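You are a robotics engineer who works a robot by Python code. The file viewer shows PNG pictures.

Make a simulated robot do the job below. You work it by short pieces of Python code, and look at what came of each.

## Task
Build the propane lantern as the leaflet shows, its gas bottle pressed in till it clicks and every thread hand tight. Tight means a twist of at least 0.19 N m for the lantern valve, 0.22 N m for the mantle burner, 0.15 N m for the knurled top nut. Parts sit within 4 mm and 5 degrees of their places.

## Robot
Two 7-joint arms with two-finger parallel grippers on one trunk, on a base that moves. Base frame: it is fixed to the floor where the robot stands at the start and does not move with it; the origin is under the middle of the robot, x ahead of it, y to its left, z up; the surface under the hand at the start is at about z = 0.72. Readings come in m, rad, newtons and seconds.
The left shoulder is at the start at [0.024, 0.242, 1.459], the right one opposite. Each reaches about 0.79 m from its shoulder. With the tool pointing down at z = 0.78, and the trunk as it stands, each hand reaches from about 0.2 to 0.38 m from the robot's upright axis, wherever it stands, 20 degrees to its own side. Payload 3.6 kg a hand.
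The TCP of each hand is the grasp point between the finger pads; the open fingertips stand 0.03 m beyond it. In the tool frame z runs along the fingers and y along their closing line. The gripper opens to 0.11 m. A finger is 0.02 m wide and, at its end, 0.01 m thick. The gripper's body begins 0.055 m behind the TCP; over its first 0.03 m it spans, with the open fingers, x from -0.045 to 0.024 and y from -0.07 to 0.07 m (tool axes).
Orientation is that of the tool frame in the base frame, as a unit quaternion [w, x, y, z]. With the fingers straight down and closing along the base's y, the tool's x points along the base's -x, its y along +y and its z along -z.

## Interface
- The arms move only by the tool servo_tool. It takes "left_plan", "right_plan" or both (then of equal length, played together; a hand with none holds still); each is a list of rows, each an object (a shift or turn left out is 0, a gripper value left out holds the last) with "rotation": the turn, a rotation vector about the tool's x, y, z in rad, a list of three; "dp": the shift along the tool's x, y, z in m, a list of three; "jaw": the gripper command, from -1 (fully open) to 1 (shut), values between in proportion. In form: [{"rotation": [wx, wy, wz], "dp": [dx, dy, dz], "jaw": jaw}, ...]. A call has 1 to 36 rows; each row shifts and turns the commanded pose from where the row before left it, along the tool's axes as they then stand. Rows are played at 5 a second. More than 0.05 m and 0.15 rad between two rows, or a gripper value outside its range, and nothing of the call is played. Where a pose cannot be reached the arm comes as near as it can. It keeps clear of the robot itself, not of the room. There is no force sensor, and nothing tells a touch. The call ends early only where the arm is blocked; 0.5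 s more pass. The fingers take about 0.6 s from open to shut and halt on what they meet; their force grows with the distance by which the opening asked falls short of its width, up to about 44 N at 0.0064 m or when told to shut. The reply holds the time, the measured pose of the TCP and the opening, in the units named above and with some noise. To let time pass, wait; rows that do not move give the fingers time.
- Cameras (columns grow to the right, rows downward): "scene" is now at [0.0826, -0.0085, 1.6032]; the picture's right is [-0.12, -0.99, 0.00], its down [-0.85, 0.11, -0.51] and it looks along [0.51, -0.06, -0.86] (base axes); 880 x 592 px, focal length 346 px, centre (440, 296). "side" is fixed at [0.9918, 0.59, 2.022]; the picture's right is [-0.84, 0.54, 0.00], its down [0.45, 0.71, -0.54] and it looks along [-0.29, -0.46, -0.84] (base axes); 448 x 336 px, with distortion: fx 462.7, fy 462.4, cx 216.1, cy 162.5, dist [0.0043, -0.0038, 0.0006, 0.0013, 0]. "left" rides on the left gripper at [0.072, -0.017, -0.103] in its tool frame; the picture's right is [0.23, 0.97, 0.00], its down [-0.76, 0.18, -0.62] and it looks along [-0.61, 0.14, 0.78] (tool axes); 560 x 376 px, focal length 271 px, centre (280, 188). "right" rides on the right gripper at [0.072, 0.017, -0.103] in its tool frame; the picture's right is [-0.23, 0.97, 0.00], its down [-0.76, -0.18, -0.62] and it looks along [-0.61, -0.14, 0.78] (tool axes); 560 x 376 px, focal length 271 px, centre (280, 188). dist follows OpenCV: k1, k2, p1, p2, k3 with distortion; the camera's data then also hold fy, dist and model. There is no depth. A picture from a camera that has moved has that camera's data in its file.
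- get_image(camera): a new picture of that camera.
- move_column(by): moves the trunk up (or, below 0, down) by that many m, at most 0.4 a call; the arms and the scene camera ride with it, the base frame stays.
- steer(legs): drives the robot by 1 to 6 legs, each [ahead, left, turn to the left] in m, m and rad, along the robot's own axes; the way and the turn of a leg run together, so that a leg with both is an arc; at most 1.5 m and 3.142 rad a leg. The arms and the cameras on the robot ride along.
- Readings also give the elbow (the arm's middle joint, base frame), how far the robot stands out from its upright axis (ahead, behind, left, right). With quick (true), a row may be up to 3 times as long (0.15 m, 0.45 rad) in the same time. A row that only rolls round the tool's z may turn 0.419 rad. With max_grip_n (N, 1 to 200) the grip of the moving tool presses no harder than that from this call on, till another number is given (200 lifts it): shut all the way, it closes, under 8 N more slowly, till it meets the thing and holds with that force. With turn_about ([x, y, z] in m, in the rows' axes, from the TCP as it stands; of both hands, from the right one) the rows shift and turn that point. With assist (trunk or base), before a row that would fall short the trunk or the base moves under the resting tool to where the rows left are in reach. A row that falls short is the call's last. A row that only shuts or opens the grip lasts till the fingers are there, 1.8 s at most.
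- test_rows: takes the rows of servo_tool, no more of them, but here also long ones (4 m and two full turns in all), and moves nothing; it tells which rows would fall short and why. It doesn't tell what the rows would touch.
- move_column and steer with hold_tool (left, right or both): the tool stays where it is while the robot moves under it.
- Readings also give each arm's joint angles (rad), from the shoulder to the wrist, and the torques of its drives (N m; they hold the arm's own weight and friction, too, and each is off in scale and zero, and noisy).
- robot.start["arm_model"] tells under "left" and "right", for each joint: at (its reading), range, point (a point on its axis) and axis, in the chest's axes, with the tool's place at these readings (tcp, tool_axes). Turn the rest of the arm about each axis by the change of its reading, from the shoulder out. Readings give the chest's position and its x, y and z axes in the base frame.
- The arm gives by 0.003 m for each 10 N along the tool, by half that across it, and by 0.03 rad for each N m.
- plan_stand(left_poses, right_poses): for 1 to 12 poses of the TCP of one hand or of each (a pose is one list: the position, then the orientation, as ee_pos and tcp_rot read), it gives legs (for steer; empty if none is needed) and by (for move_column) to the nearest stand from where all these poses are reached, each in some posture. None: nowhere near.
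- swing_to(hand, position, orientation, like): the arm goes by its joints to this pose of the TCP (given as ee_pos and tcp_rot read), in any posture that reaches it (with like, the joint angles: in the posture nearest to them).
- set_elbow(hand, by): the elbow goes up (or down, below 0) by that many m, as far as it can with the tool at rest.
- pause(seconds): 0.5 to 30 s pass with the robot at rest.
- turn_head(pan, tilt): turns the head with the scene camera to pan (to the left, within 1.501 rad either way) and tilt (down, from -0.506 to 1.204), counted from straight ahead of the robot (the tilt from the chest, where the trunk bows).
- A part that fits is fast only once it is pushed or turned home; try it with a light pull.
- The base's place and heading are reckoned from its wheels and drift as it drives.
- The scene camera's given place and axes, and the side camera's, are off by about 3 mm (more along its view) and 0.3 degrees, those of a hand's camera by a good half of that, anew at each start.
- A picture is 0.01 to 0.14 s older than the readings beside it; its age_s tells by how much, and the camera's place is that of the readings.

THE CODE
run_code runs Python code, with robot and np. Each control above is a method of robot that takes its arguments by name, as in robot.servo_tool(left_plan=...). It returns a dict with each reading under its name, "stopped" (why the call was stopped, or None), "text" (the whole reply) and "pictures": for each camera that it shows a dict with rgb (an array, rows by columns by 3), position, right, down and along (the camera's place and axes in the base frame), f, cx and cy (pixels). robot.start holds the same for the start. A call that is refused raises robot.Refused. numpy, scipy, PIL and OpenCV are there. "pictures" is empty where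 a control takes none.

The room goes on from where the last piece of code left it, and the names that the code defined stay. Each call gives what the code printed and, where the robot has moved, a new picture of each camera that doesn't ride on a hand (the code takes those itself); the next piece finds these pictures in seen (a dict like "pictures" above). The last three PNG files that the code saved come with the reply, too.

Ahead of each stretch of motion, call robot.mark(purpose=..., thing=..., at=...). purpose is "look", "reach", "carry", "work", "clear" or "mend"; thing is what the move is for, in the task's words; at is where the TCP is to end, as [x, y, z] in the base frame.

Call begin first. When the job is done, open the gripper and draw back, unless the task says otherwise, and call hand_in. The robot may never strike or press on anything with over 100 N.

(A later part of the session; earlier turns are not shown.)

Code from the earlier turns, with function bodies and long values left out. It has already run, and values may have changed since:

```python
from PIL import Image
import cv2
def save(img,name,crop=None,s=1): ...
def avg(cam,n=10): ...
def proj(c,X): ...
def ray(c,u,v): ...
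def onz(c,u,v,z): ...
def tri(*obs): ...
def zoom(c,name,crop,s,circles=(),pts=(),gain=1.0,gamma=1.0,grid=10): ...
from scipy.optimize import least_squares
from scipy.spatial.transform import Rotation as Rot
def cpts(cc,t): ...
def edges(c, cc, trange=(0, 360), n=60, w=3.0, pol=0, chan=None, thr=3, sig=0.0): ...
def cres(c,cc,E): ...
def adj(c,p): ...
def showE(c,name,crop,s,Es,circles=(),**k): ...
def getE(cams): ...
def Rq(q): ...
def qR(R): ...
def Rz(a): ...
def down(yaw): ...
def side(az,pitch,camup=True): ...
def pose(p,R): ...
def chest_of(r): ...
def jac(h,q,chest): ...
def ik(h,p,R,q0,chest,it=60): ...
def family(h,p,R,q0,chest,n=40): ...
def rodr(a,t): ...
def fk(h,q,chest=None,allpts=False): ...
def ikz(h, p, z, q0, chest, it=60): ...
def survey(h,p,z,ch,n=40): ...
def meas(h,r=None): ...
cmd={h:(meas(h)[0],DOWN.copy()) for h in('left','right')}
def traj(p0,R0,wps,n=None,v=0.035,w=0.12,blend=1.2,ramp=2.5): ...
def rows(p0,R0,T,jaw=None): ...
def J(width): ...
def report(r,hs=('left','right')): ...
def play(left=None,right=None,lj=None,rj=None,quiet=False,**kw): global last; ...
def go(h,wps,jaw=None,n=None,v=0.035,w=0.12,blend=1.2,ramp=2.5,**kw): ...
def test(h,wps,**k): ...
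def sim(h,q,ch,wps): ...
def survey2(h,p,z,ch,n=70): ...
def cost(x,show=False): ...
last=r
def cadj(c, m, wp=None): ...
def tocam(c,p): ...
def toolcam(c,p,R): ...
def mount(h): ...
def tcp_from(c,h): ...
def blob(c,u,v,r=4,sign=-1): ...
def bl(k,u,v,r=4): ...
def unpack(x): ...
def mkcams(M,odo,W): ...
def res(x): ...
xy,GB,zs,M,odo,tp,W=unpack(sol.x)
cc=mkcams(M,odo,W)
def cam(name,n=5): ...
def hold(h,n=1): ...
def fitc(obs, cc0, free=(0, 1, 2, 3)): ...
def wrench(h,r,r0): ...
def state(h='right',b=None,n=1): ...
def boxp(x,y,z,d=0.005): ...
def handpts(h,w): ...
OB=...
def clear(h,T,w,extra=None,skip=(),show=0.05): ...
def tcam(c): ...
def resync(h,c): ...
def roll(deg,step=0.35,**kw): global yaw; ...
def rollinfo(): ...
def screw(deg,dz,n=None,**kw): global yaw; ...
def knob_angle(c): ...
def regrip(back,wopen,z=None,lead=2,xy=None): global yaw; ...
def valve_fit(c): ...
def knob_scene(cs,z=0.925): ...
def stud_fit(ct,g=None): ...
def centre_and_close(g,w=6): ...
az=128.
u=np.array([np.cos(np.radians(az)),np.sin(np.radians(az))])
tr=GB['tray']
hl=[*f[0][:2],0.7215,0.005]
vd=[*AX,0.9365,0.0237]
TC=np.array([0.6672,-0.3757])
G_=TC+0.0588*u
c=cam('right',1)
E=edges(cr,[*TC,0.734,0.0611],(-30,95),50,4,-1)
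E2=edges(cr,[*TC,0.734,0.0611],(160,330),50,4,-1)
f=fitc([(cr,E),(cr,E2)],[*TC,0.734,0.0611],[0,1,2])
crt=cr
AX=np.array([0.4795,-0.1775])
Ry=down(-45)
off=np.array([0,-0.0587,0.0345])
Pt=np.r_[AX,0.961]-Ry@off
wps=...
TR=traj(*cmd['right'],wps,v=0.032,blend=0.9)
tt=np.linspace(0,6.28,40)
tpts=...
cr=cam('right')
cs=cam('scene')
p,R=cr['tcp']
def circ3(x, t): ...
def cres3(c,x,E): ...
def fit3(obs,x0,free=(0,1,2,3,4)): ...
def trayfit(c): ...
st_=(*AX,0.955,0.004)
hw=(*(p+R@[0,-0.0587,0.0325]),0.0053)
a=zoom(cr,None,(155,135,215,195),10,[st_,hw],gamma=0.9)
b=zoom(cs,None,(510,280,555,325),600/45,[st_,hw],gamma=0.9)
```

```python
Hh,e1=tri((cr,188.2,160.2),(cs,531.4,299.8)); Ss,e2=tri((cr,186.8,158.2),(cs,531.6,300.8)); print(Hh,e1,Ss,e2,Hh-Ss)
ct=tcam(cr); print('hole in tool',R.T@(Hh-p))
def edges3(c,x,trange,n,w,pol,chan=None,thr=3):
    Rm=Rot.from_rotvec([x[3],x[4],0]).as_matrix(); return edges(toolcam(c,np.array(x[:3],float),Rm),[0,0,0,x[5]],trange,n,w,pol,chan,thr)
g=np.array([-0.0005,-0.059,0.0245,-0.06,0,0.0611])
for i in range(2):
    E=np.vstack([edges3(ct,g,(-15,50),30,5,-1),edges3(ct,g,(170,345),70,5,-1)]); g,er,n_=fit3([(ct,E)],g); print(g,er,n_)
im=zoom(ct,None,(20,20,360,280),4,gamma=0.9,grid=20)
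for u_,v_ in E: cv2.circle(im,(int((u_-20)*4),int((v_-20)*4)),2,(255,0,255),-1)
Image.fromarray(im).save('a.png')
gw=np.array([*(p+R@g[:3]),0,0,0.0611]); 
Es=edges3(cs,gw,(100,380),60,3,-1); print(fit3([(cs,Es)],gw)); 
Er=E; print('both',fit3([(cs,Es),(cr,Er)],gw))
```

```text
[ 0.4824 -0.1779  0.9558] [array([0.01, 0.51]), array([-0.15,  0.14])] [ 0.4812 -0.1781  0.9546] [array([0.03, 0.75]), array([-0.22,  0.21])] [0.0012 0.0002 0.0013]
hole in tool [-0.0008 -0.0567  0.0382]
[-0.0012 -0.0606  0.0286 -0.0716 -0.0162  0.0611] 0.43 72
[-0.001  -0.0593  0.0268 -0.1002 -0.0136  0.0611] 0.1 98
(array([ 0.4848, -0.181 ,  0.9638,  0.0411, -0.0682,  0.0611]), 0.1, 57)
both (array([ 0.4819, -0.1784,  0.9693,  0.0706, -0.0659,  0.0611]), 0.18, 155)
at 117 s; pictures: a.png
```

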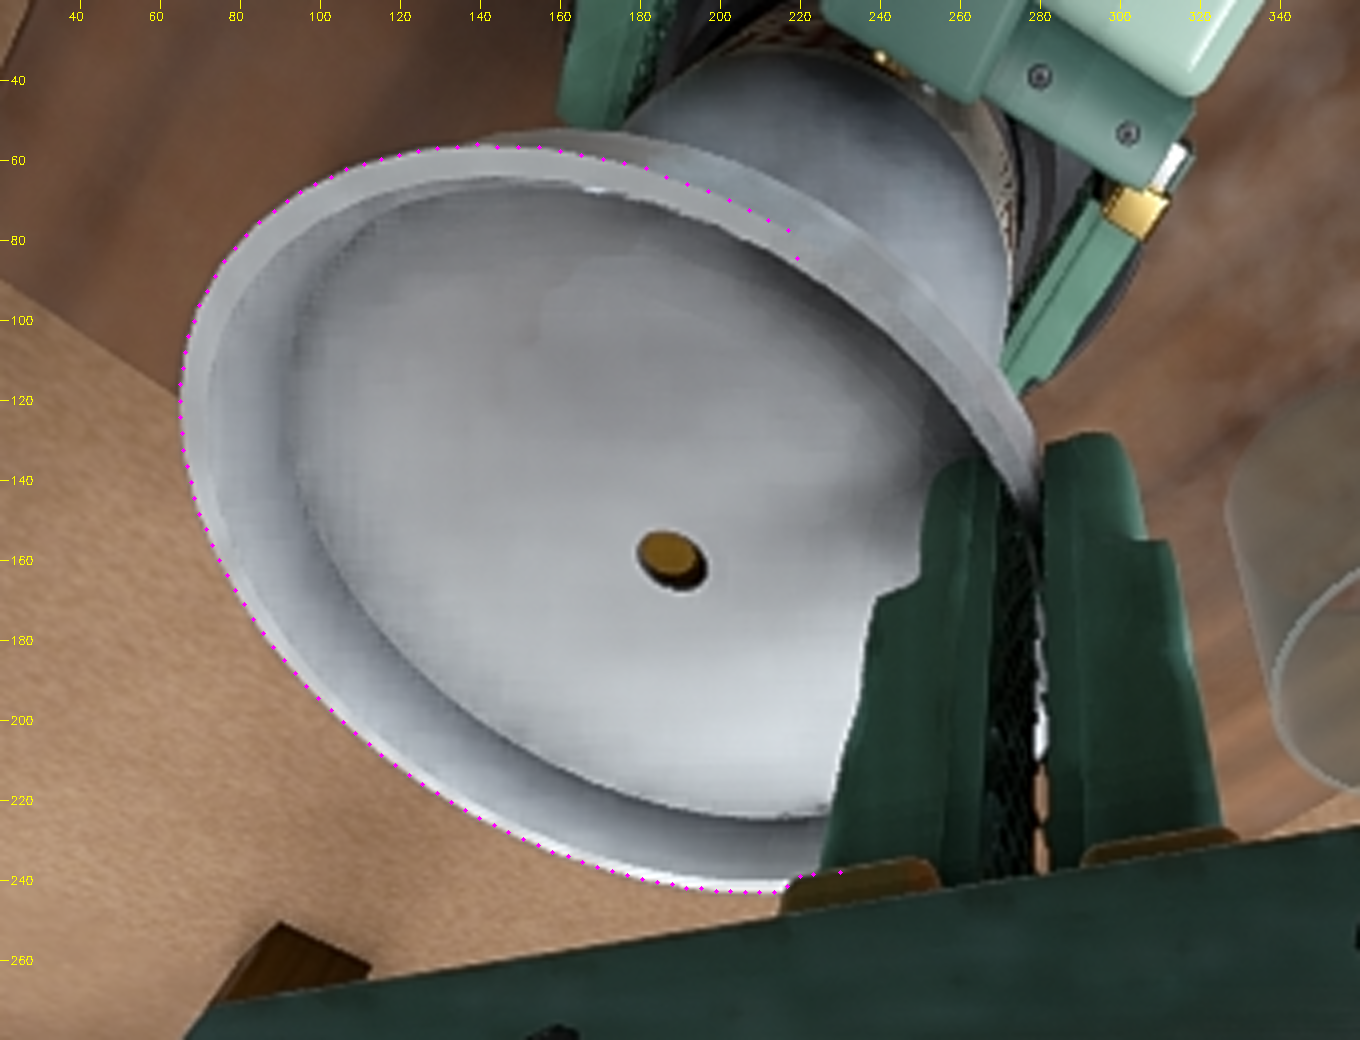

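```python
p0,R0_=cmd['right']; Rl=Rot.from_rotvec(0.75*np.array([-0.0706,0.0659,0])).as_matrix()
p1=Hh+Rl@(p-Hh)+(p0-p)+[-0.001,-0.0002,0]; R1_=Rl@R0_
go('right',[(p1,R1_,0.003),(p1-[0,0,0.008],R1_,0.003)],w=0.03,blend=0.5)
cr=state(n=4); cs=cam('scene'); p,R=cr['tcp']; ct=tcam(cr)
for i in range(3):
    E=np.vstack([edges3(ct,g,(-15,45),30,5,-1),edges3(ct,g,(170,345),70,5,-1)]); g,er,n_=fit3([(ct,E)],g)
print(g,er,n_,'world centre',p+R@g[:3],'normal',R@Rot.from_rotvec([g[3],g[4],0]).apply([0,0,-1]))
a=zoom(cr,None,(155,135,215,195),10,gamma=0.9); b=zoom(cs,None,(510,280,555,325),600/45,gamma=0.9); Image.fromarray(np.hstack([a,b[:600]])).save('a.png')
```

```text
t 118.8 stopped None
  right [ 0.5233 -0.1357  0.9833] err mm [ 1.5 -1.4  0. ] rot deg [-0.18  0.49  0.03] w 0.0039
    q [1.766, 0.546, -1.988, 1.93, 2.014, -1.508, 2.581] tq [16.45, -0.64, 7.84, -0.69, -0.21, 0.27, 0.04] el [0.4533, -0.3816, 1.2747]
  tcp(cam) [ 0.5229 -0.1358  0.9834] cmd [ 0.5218 -0.1343  0.9833] d mm [ 1.1 -1.5  0.1] F [-2.07 -1.49 -2.6   0.12 -0.3   0.02]
[-0.001  -0.0592  0.0278 -0.1163 -0.0157  0.0611] 0.1 100 world centre [ 0.4804 -0.1799  0.9605] normal [-0.0365 -0.0149  0.9992]
at 119 s; pictures: scene, side, a.png
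```

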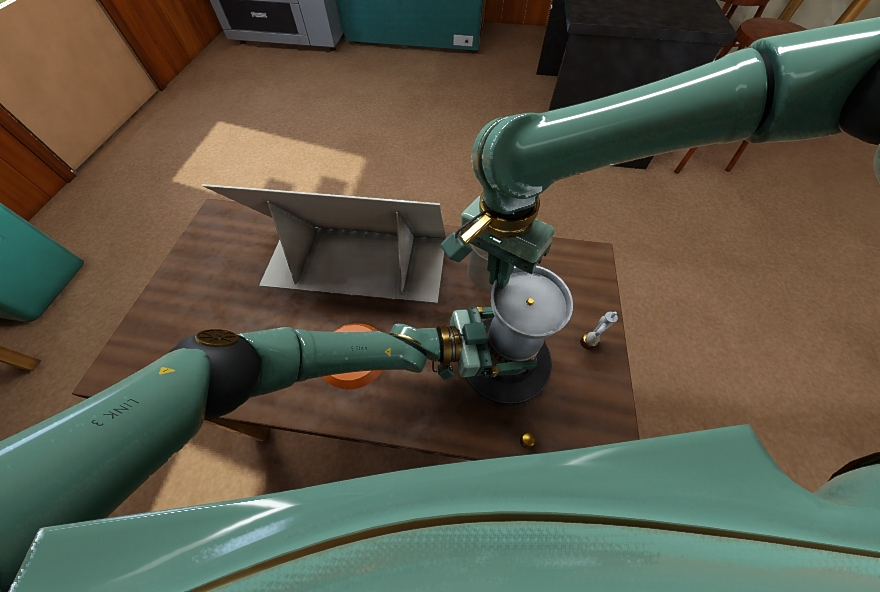

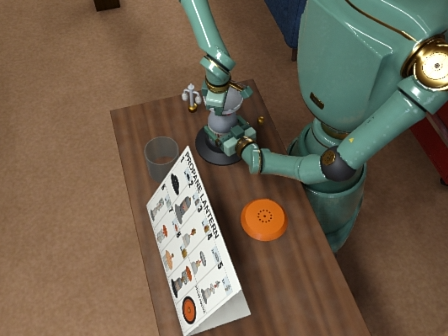

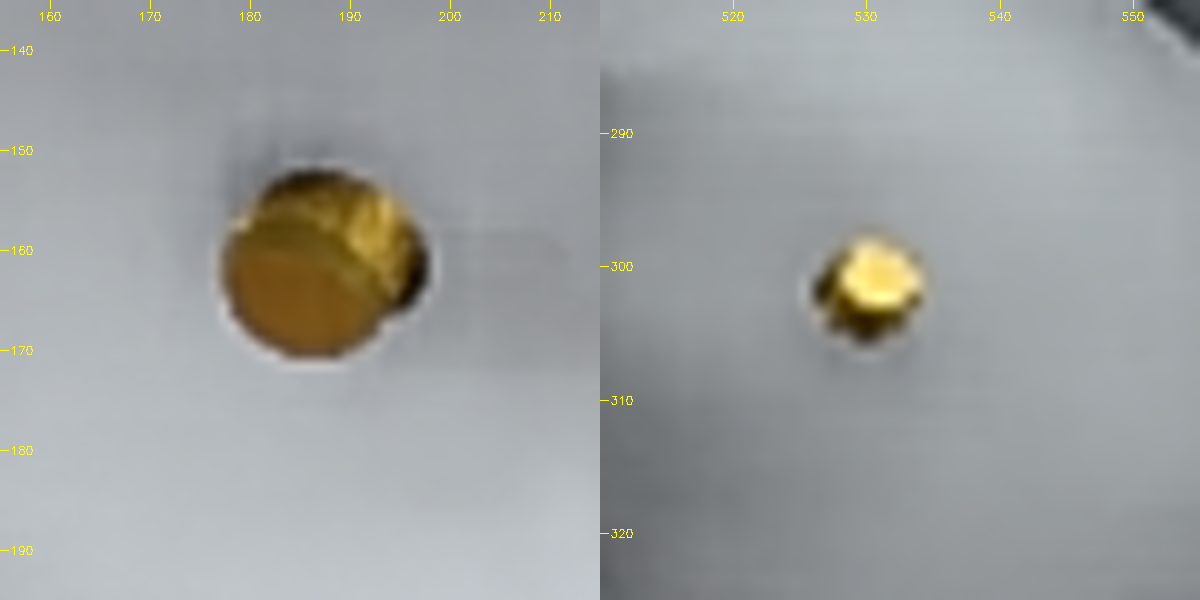

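```python
p1,R1_=cmd['right']
go('right',[(p1+[0,0,-0.0095],R1_,0.004)])
cr=state(n=2); p,R=cr['tcp']; ct=tcam(cr)
for i in range(4):
    E=np.vstack([edges3(ct,g,(-15,45),30,5,-1),edges3(ct,g,(170,345),70,5,-1)]); g,er,n_=fit3([(ct,E)],g)
print(g,er,n_,'world centre',p+R@g[:3],'normal',R@Rot.from_rotvec([g[3],g[4],0]).apply([0,0,-1]))
# burner's arms
print('near mantle',tri((cc['R0'],253,155),(cc['S0'],198.3,100),(cc['R1'],218.5,54.5)),'far',tri((cc['S0'],184.8,96.8),(cc['R0'],230,180)))
print('junction',tri((cc['R0'],242.5,182.5),(cc['S0'],193.5,92)))
```

```text
t 120.0 stopped None
  right [ 0.5226 -0.1359  0.9747] err mm [ 0.8 -1.6  0.9] rot deg [-0.35  0.68  0.02] w 0.0043
    q [1.745, 0.539, -1.993, 1.92, 1.991, -1.496, 2.578] tq [14.79, -0.32, 7.54, 0.03, -0.13, 0.42, 0.05] el [0.4511, -0.3789, 1.2684]
  tcp(cam) [ 0.5221 -0.135   0.9744] cmd [ 0.5218 -0.1343  0.9738] d mm [ 0.3 -0.7  0.6] F [-0.06 -1.04 -0.15 -0.13 -0.04  0.02]
[-0.0012 -0.0592  0.0253 -0.0764 -0.0159  0.0611] 0.1 98 world centre [ 0.4797 -0.179   0.954 ] normal [-0.0055  0.0142  0.9999]
near mantle (array([ 0.4752, -0.3412,  0.7788]), [array([-0.36,  0.28]), array([0.15, 0.08]), array([0.08, 0.1 ])]) far (array([ 0.5069, -0.3828,  0.776 ]), [array([-0.1 , -0.14]), array([ 0.29, -0.3 ])])
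junction (array([ 0.4865, -0.3538,  0.8166]), [array([ 0.28, -0.29]), array([-0.09, -0.12])])
at 120 s; pictures: scene, side
```

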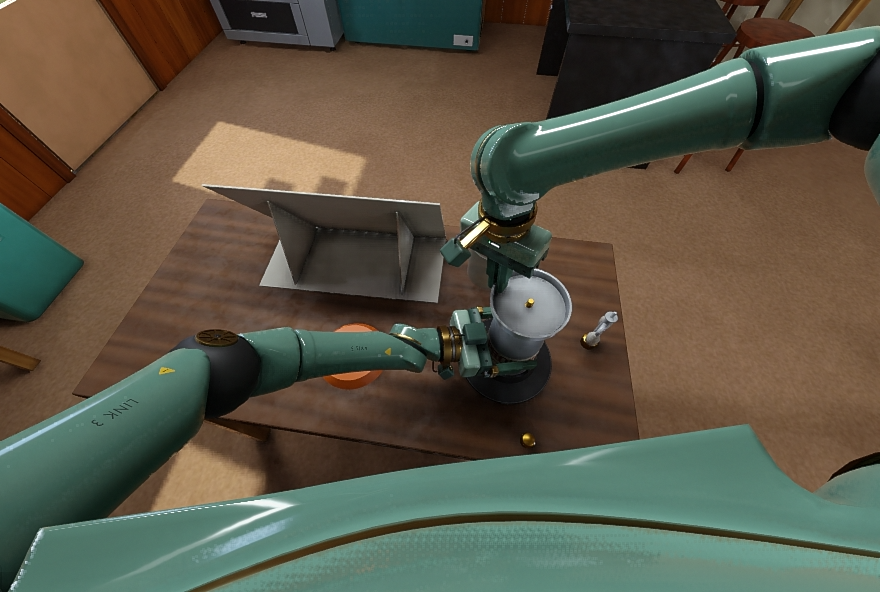

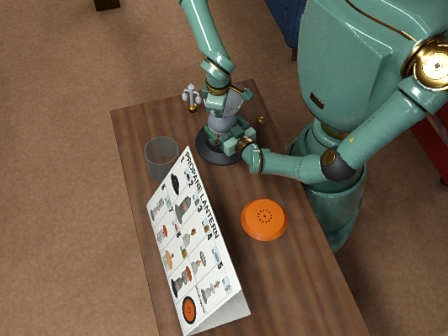

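```python
robot.mark(purpose='clear',thing='globe tray',at=[0.522,-0.135,1.03])
play(right=hold('right'),rj=J(0.02),quiet=True)
OB['tray']=[(*AX,0.9385,0.954,0.061)]
BC=np.array([0.4912,-0.3605]); p1=cmd['right'][0]
wps=[(p1+[0,0,0.055],down(-45)),([0.52,-0.25,1.04],down(40)),([*BC,0.99],down(115)),([*BC,0.915],down(128))]
TR=traj(*cmd['right'],wps,v=0.03,w=0.25,blend=0.8)
clear('right',TR,[0.02]*6+[0.055]*30)
print(robot.test_rows(right_plan=rows(*cmd['right'],TR))['text'])
robot.mark(purpose='reach',thing='mantle burner',at=[0.4912,-0.3605,0.856])
play(right=TR,rj={6:J(0.055)},quick=True)
cr=cam('right'); cs=cam('scene'); p,R=cr['tcp']; print(p,R[:,2])
bd=[*BC,0.8371,0.0112]; E=edges(cr,bd,(0,360),60,5,-1); f=fitc([(cr,E)],bd,[0,1,2]); print('disc',f,fitc([(cr,E)],bd,[0,1,3]))
zoom(cr,'a.png',(200,20,360,200),6,[f[0],(*BC,0.7195,0.017),(*BC,0.853,0.003)],gamma=0.9,grid=20)
tr=[*AX,0.9535,0.0611]; E=edges(cs,tr,(0,360),60,3,-1); print('tray',fit3([(cs,E)],[*tr[:3],0,0,tr[3]],(0,1,3,4)),fitc([(cs,E)],tr,[0,1,2]))
zoom(cs,'b.png',(475,255,585,355),9,[tr,(*AX,0.9546,0.004)],gamma=0.9)
```

```text
right 19 rows; clearance {'bottle': (0.0488, 0), 'valve': (0.0174, 0), 'tray': (-0.0068, 0), 'burner': (0.0393, 18)}
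every row is in reach
t 124.9 stopped None
  right [ 0.4895 -0.362   0.9146] err mm [-1.7 -1.5 -0.4] rot deg [ 0.05  0.1  -0.31] w 0.0553
    q [1.281, 1.269, -1.658, 1.998, 1.682, -1.442, -1.026] tq [9.72, 2.6, 6.71, 0.94, -0.08, 0.04, 0.09] el [0.2833, -0.5298, 1.2095]
[ 0.4894 -0.3606  0.9137] [-0.002  -0.0006 -1.    ]
disc (array([ 0.4887, -0.3564,  0.8327,  0.0112]), 0.16, 50) (array([ 0.4895, -0.3582,  0.8371,  0.0109]), 0.16, 50)
tray (array([ 0.4816, -0.179 ,  0.9535, -0.0008,  0.0003,  0.0611]), 0.08, 60) (array([ 0.4815, -0.1789,  0.9537,  0.0611]), 0.07, 60)
at 125 s; pictures: scene, side, a.png, b.png
```

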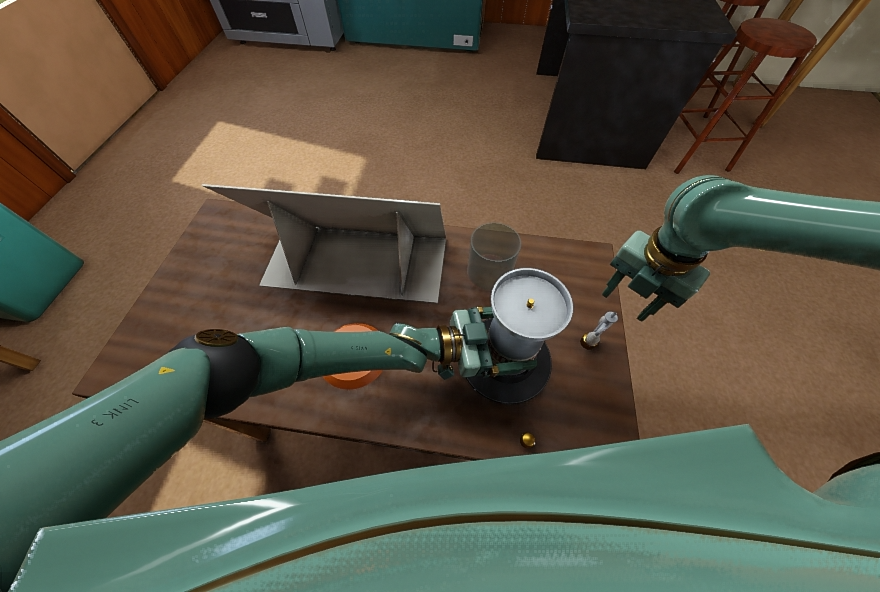

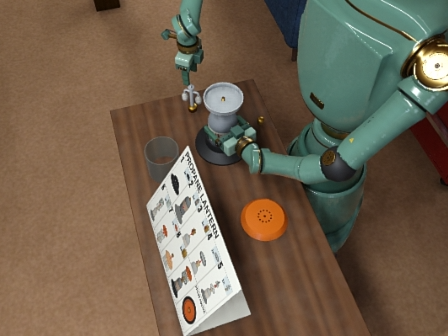

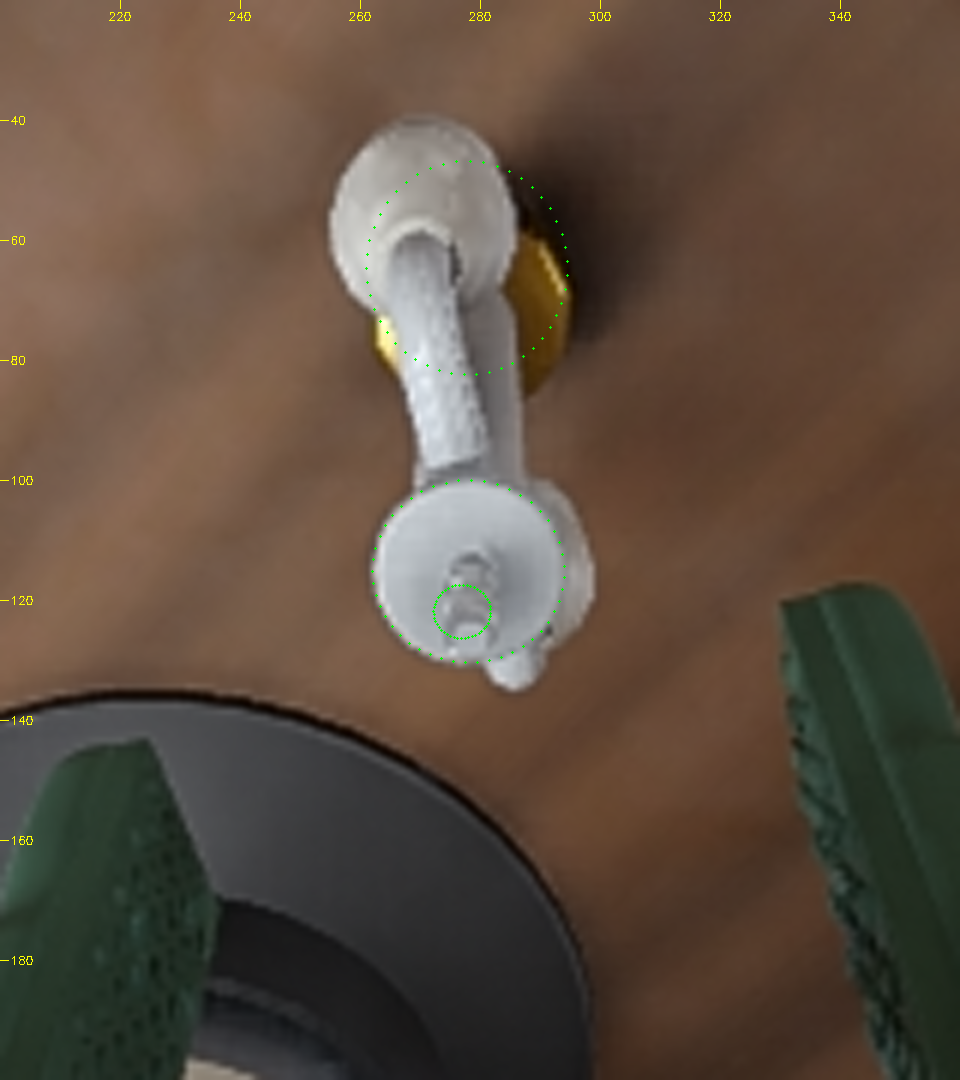

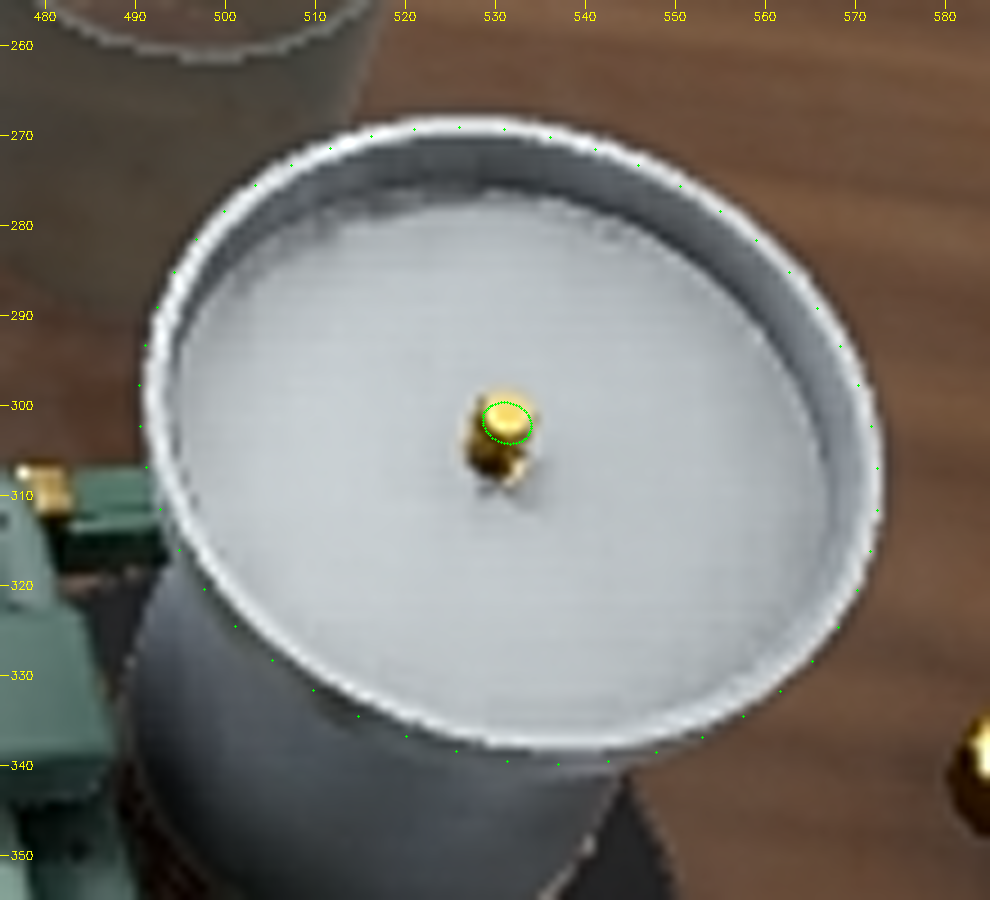

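```python
views={'burner_hi':cr,'tray_scene':cs}
resync('right',cr)
BC=np.array([0.4903,-0.3596])
go('right',[([*BC,0.857],down(128),0.016)])
cr=cam('right'); p,R=cr['tcp']; print(p,R[:,2]); ct=tcam(cr); views['burner_lo']=cr
bd=[*BC,0.8385,0.0110]; E=edges(cr,bd,(0,360),60,5,-1); print('disc',fitc([(cr,E)],bd,[0,1,2]))
Eh=edges(views['burner_hi'],bd,(0,360),60,4,-1); print('two views',fitc([(cr,E),(views['burner_hi'],Eh)],bd))
zoom(cr,'a.png',(200,40,360,220),6,[bd,(*BC,0.7195,0.017),(*BC,0.854,0.003)],gamma=0.9,grid=20)
```

```text
cmd right [ 0.4895 -0.3611  0.914 ]
t 126.7 stopped None
  right [ 0.4926 -0.359   0.8588] err mm [2.3 0.6 1.8] rot deg [-0.    0.26  0.3 ] w 0.0553
    q [1.196, 1.18, -1.717, 1.874, 1.553, -1.281, -1.082] tq [10.28, 4.0, 6.34, 1.45, -0.06, 0.01, 0.04] el [0.2996, -0.5169, 1.19]
[ 0.4929 -0.3603  0.8585] [-0.003  -0.0001 -1.    ]
disc (array([ 0.4909, -0.3597,  0.8384,  0.011 ]), 0.5, 59)
two views (array([ 0.4887, -0.3557,  0.8313,  0.0114]), 0.37, 112)
at 127 s; pictures: scene, side, a.png
```

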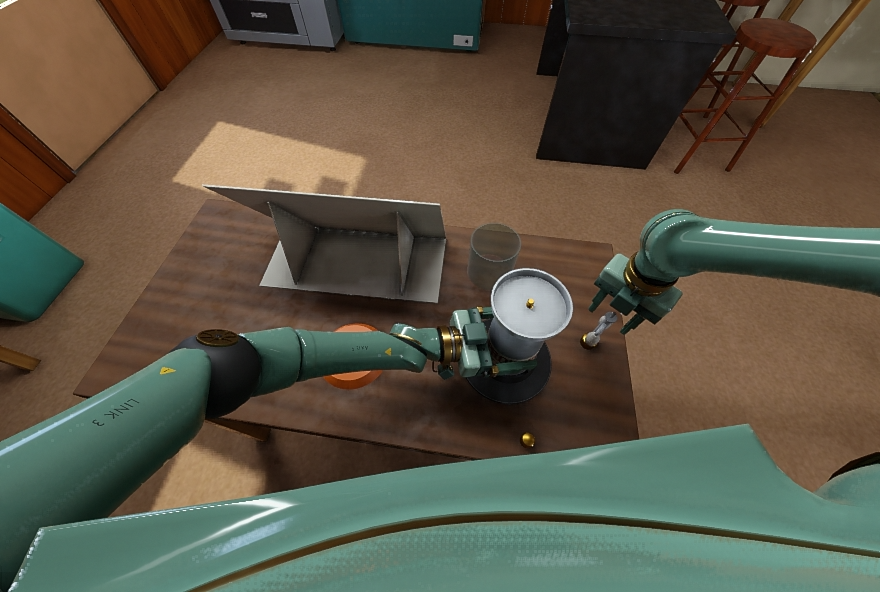

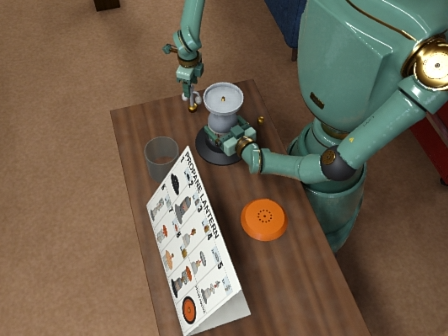

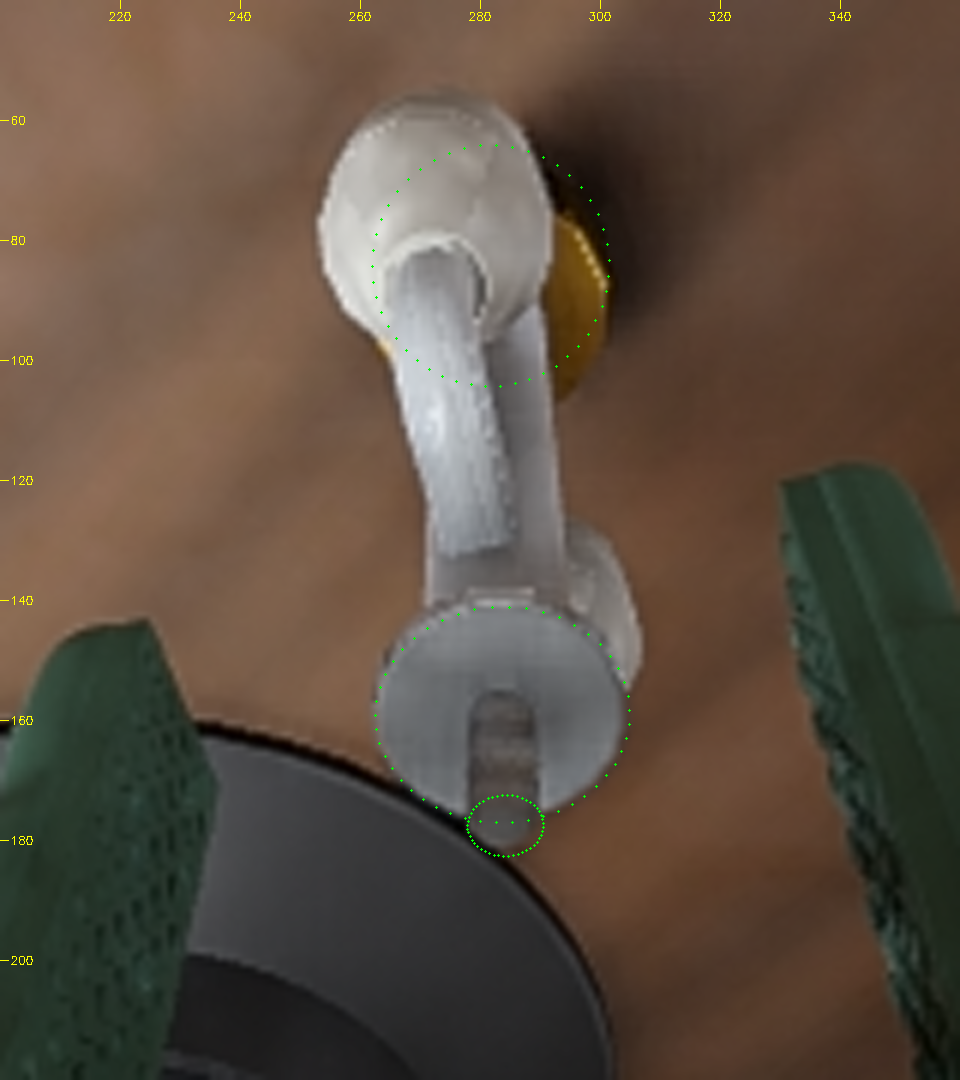

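```python
p1,R1_=cmd['right']; p1=p1+[-0.0022,0.0005,-0.0018]
play(right=[(p1,R1_)]*3,rj={0:J(0.03),2:1},max_grip_n=60)
cr=cam('right'); cs=cam('scene'); p,R=cr['tcp']; print(p,R[:,2]); ct=tcam(cr); crb=cr
zb=p[2]-0.7195; bt=[0,0,p[2]-0.8385,0.011]; print(zb,bt)
zoom(ct,'a.png',(220,40,340,200),7,[bt,(0,0,zb,0.017),(0,0,zb-0.016,0.017),(0,0,bt[2]-0.0155,0.003)],gamma=0.8,grid=20)
```

```text
t 127.8 stopped None
  right [ 0.4904 -0.3581  0.8567] err mm [2.3 1.  1.5] rot deg [-0.    0.26  0.3 ] w 0.0207
    q [1.189, 1.183, -1.719, 1.88, 1.543, -1.274, -1.079] tq [10.26, 4.31, 5.9, 1.59, 0.1, -0.1, 0.05] el [0.2983, -0.5227, 1.1909]
[ 0.4897 -0.3581  0.8579] [-0.0036  0.0008 -1.    ]
0.13841978242072928 [0, 0, np.float64(0.01941978242072928), 0.011]
at 128 s; pictures: scene, side, a.png
```

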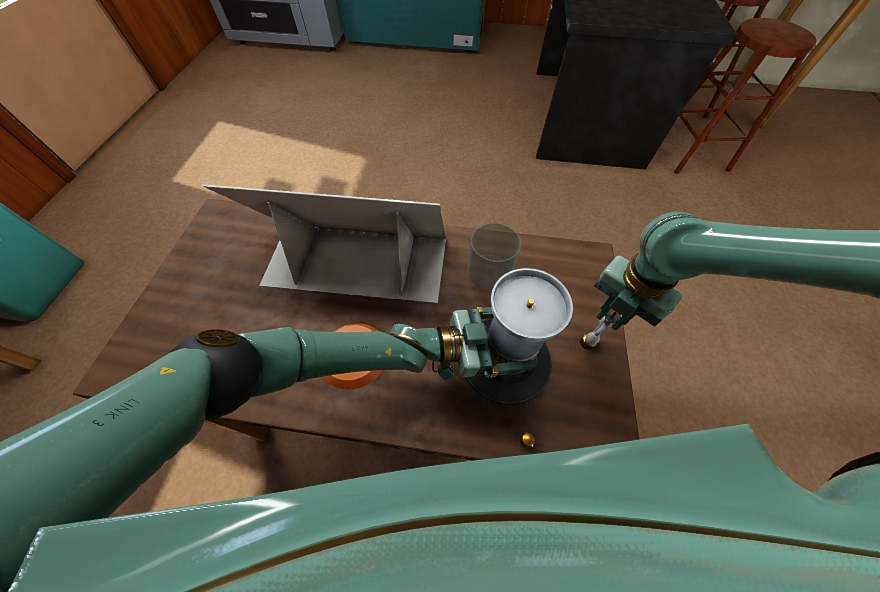

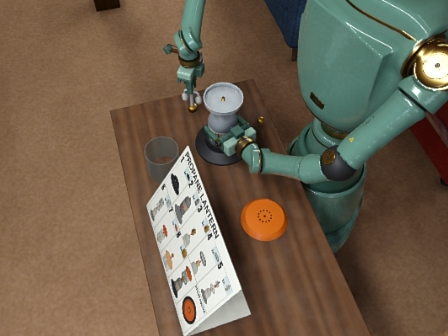

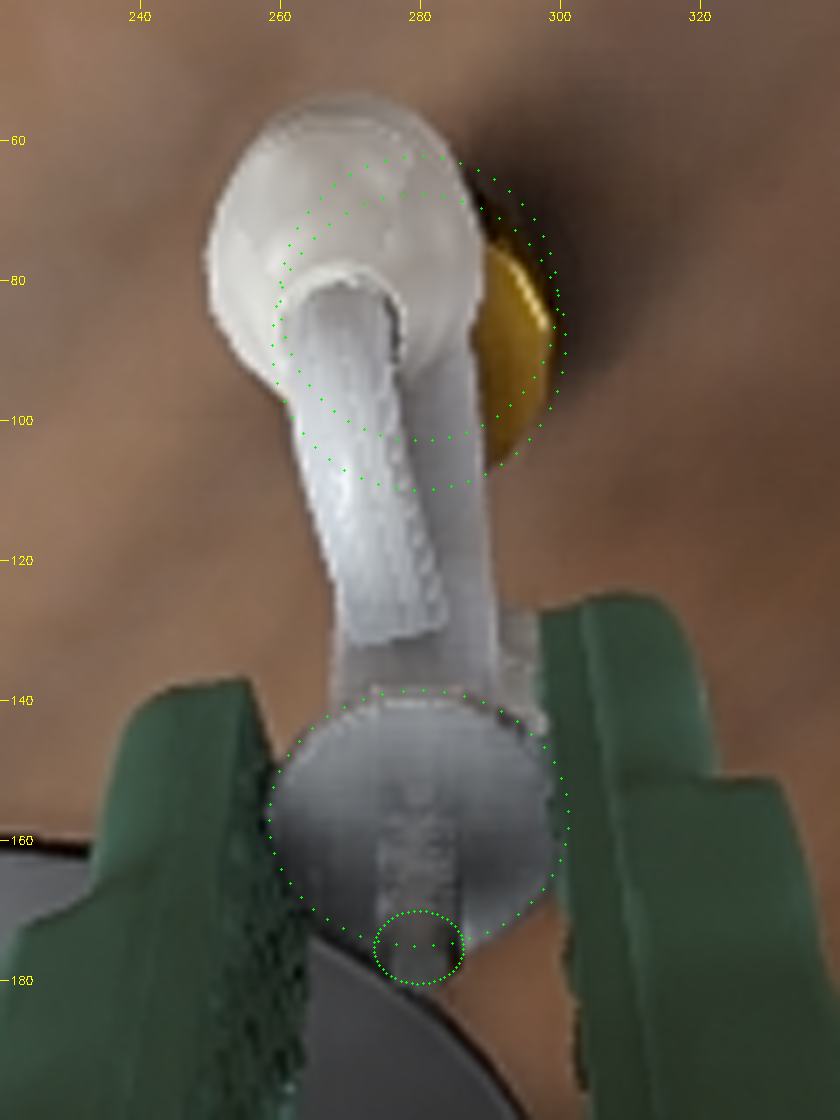

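```python
cmd['right']=(cmd['right'][0]+[0.0012,0.0007,0.0008],cmd['right'][1])
robot.mark(purpose='carry',thing='mantle burner',at=[0.48,-0.178,1.085])
p1=cmd['right'][0]; A=np.array([0.480,-0.178])
wps=[([*p1[:2],0.95],down(128)),([0.495,-0.335,1.09],down(165)),([0.487,-0.26,1.135],down(215)),([*A,1.13],down(262)),([*A,1.106],down(266),0.012)]
TR=traj(*cmd['right'],wps,v=0.028,w=0.13,blend=1.0,ramp=3.5)
bp=np.vstack([cpts([0,0,0.1384,0.017],tt),cpts([0,0,0.1384,0.006],tt),cpts([0,0,0.095,0.038],tt)])
clear('right',TR,0.021,bp,skip=('burner',))
print(robot.test_rows(right_plan=rows(*cmd['right'],TR))['text'])
q=sim('right',np.array(last['right_joint angles']),chest_of(last),wps)
```

```text
right 27 rows; clearance {'table': (0.0001, 0), 'tray': (0.0136, 26), 'valve': (0.0136, 26)}
every row is in reach
   [ 0.489 -0.358  0.95 ] err 0.0 [ 1.38  1.3  -1.66  2.06  1.78 -1.54 -0.98] [ 0.28 -0.54  1.22]
   [ 0.495 -0.335  1.09 ] err 0.0 [ 1.68  1.29 -1.52  2.15  2.28 -2.   -1.36] [ 0.29 -0.53  1.26]
   [ 0.487 -0.26   1.135] err 0.0 [ 1.74  1.09 -1.41  2.21  2.48 -2.15 -1.87] [ 0.34 -0.51  1.28]
   [ 0.48  -0.178  1.13 ] err 0.0 [ 1.63  0.82 -1.31  2.21  2.49 -2.22 -2.38] [ 0.41 -0.45  1.26]
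   [ 0.48  -0.178  1.106] err 0.0 [ 1.54  0.82 -1.29  2.23  2.41 -2.21 -2.45] [ 0.4  -0.45  1.24]
at 128 s; pictures: scene, side
```

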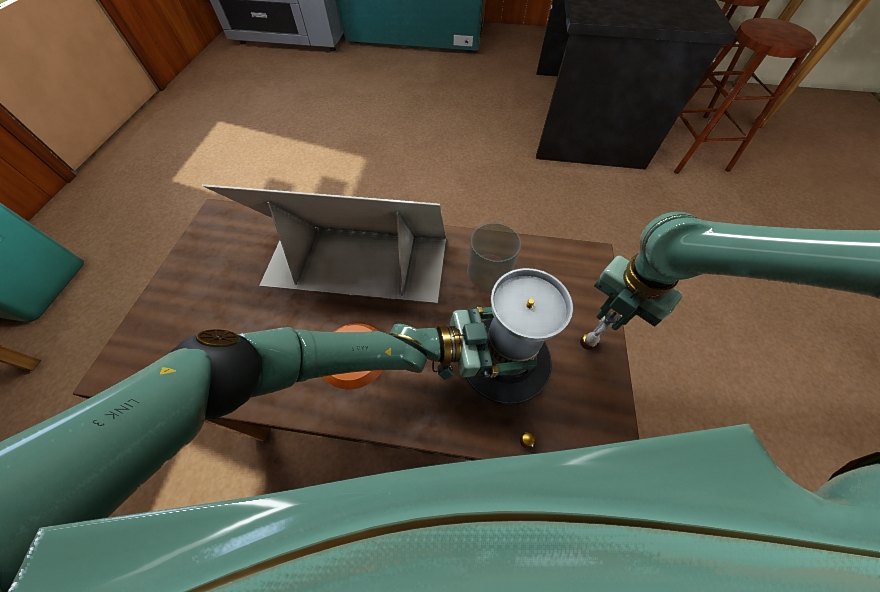

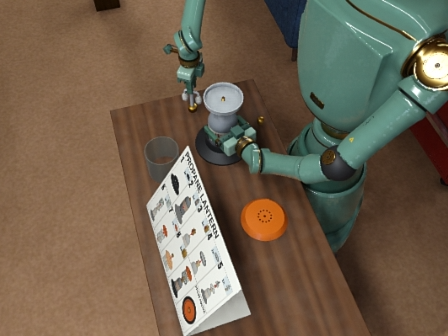

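```python
wps=[([*p1[:2],0.95],down(128)),([0.495,-0.335,1.09],down(168)),([0.487,-0.26,1.135],down(222)),([*A,1.13],down(272)),([*A,1.106],down(276),0.012)]
TR=traj(*cmd['right'],wps,v=0.028,w=0.13,blend=1.0,ramp=3.5)
play(right=TR); yaw=276.
cr=cam('right'); cs=cam('scene'); p,R=cr['tcp']; print(p,R[:,2]); ct=tcam(cr); base=last
bw=p+R@[0,0,0.1384]; print('base',bw)
a=zoom(tcam(crb),None,(240,40,320,190),6,[bt,(0,0,zb,0.016)],gamma=0.8,grid=20); b=zoom(ct,None,(240,40,320,190),6,[bt,(0,0,zb,0.016)],gamma=0.8,grid=20); Image.fromarray(np.hstack([a,b])).save('a.png')
zoom(cs,'b.png',(500,235,580,325),11,[(*bw,0.016),(*(bw+[0,0,0.014]),0.016),(*A,0.9546,0.004)],gamma=0.8)
```

```text
t 133.9 stopped None
  right [ 0.4817 -0.1776  1.1054] err mm [ 1.7  0.4 -0.6] rot deg [-0.09  0.08  0.  ] w 0.0207
    q [1.524, 0.82, -1.281, 2.231, 2.403, -2.224, -2.625] tq [13.68, 0.19, 7.09, 0.12, -0.01, 0.03, 0.1] el [0.4022, -0.4529, 1.2303]
[ 0.4809 -0.1788  1.106 ] [-0.0024 -0.0014 -1.    ]
base [ 0.4806 -0.179   0.9676]
at 134 s; pictures: scene, side, a.png, b.png
```

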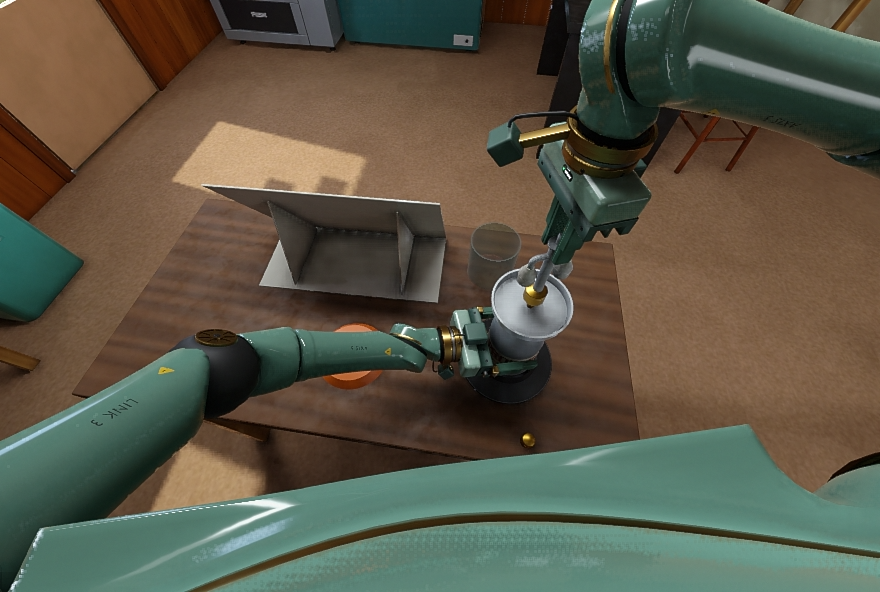

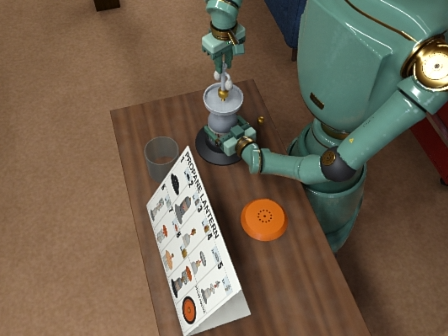

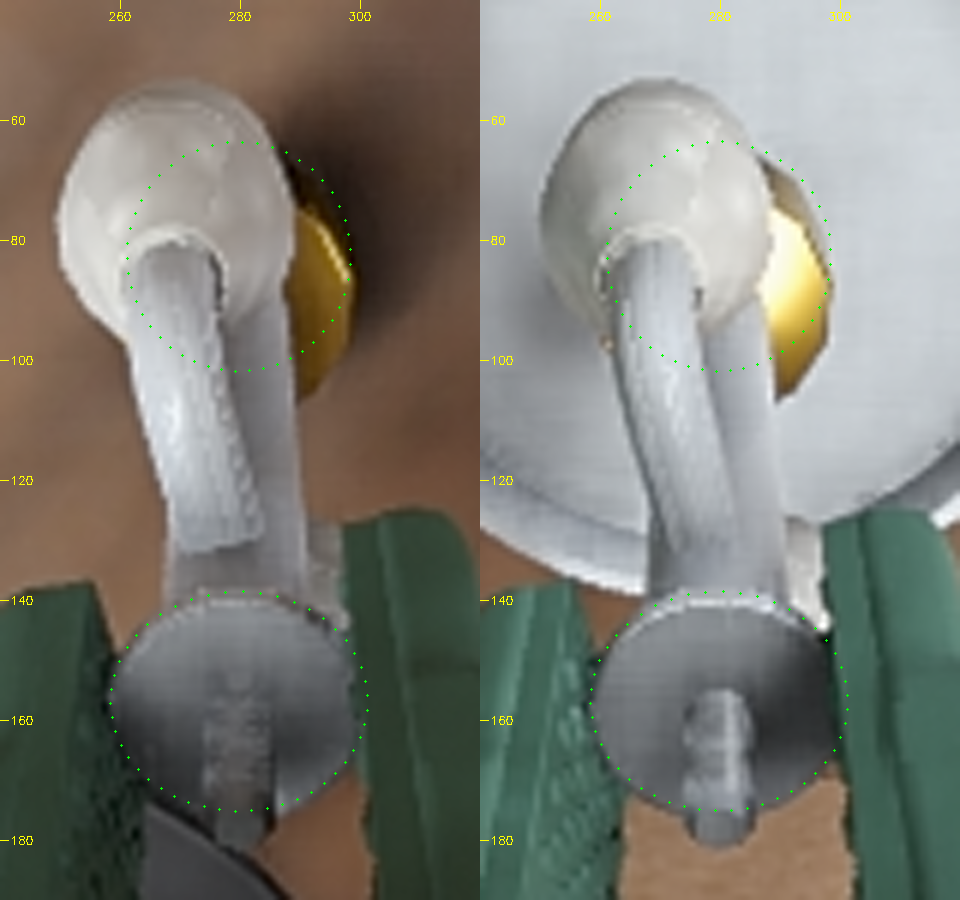

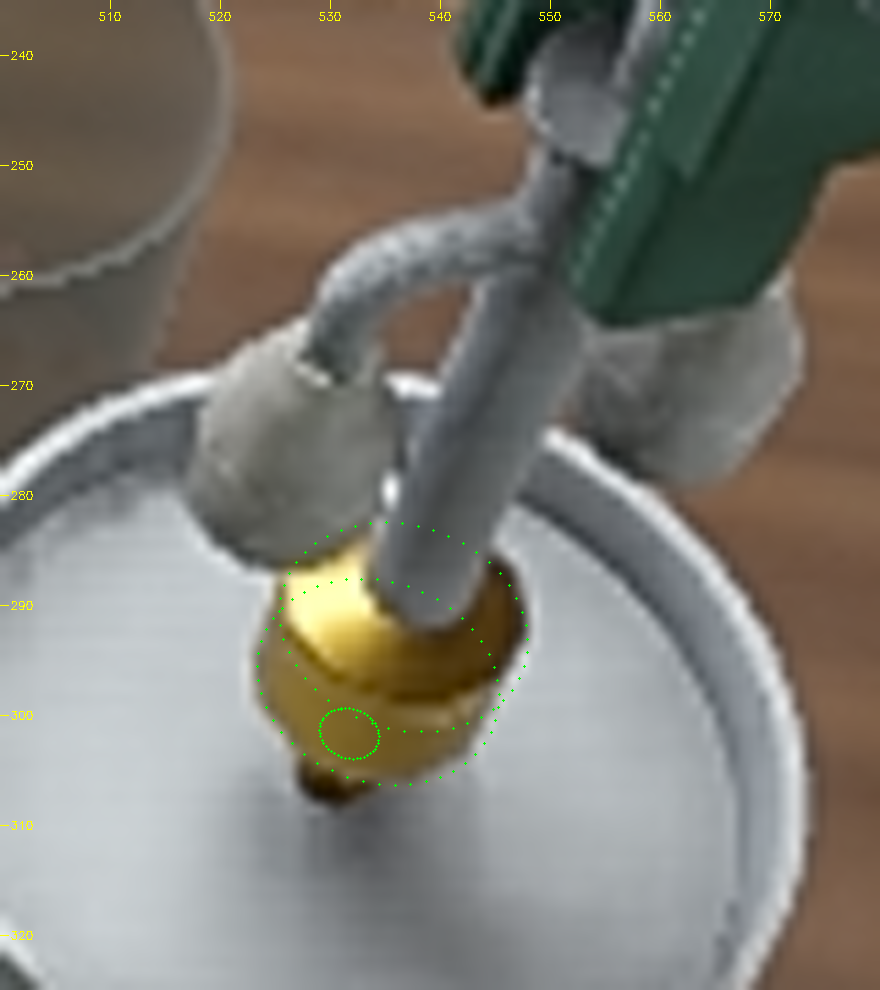

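```python
tr=[*A,0.9537,0.0611]
E=np.vstack([edges(cr,tr,(-50,50),40,4,-1),edges(cr,tr,(135,245),40,4,-1)]); print('tray by hand cam',fitc([(cr,E)],tr,[0,1]),fitc([(cr,E)],tr,[0,1,2]))
Es=edges(cs,tr,(70,290),60,3,-1); print('tray by scene',fitc([(cs,Es)],tr,[0,1]))
showE(cr,'a.png',(180,0,380,200),5,[E],[tr],gamma=1.2,grid=20)
views['b_over']=cr; views['b_over_s']=cs
```

```text
tray by hand cam (array([ 0.4794, -0.1799,  0.9537,  0.0611]), 0.12, 80) (array([ 0.4794, -0.1798,  0.9541,  0.0611]), 0.07, 80)
tray by scene (array([ 0.4816, -0.1791,  0.9537,  0.0611]), 0.1, 60)
at 134 s; pictures: a.png
```

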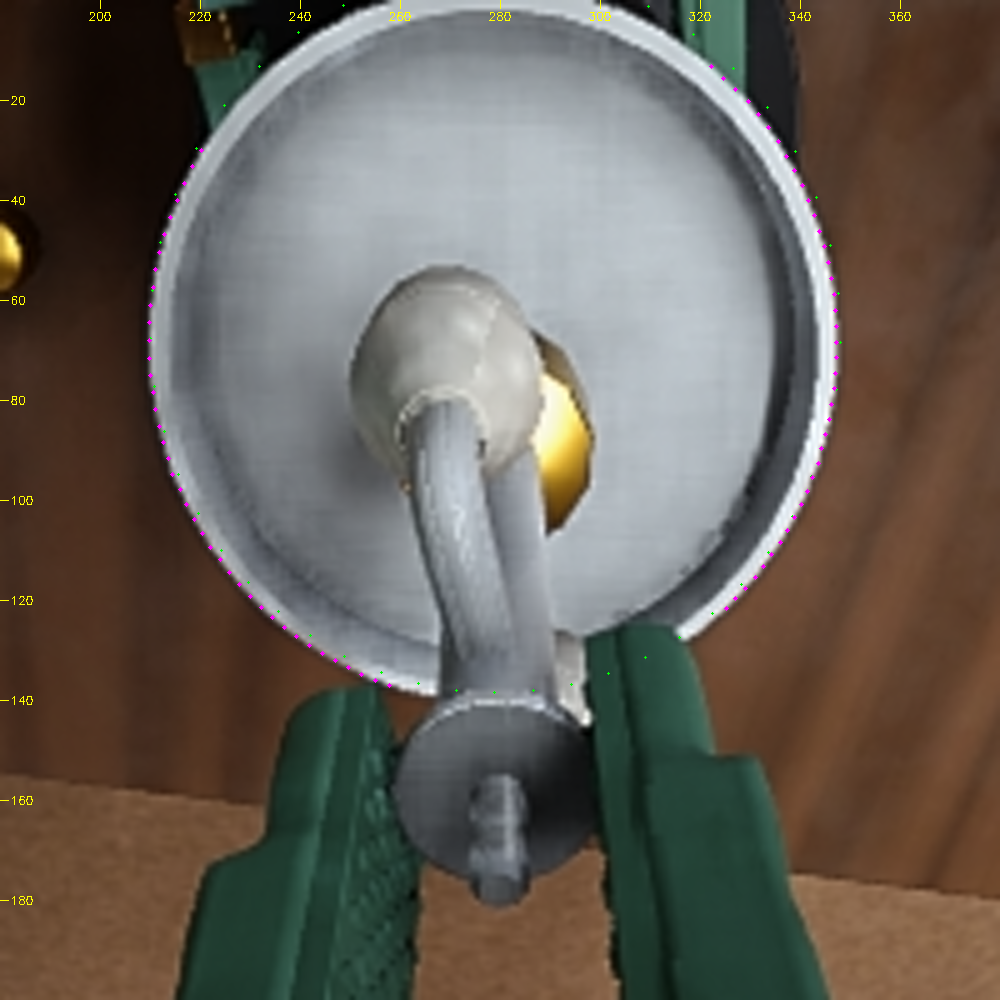

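```python
A=cmd['right'][0][:2]+[-0.0005,0.0002]
go('right',[([*A,1.087],down(276),0.004)])
cr=state(n=3); cs=cam('scene'); p,R=cr['tcp']; ct=tcam(cr); bw=p+R@[0,0,0.1384]; print('base',bw)
a=zoom(ct,None,(240,40,320,190),6,[bt,(0,0,zb,0.016)],gamma=0.8,grid=20)
b=zoom(cs,None,(500,235,580,325),10,[(*bw,0.016)],gamma=0.8); Image.fromarray(np.hstack([a,b])).save('a.png')
```

```text
t 135.9 stopped None
  right [ 0.4801 -0.1782  1.088 ] err mm [ 0.6 -0.4  1. ] rot deg [ 0.    0.   -0.09] w 0.0207
    q [1.459, 0.824, -1.279, 2.241, 2.33, -2.206, -2.641] tq [13.13, 1.03, 7.0, 0.35, 0.12, 0.02, 0.08] el [0.4022, -0.4503, 1.2186]
  tcp(cam) [ 0.4798 -0.1786  1.0873] cmd [ 0.4795 -0.1778  1.087 ] d mm [ 0.3 -0.8  0.3] F [ 1.36  2.45  0.54 -0.3   0.08 -0.02]
base [ 0.4798 -0.1784  0.9489]
at 136 s; pictures: scene, side, a.png
```

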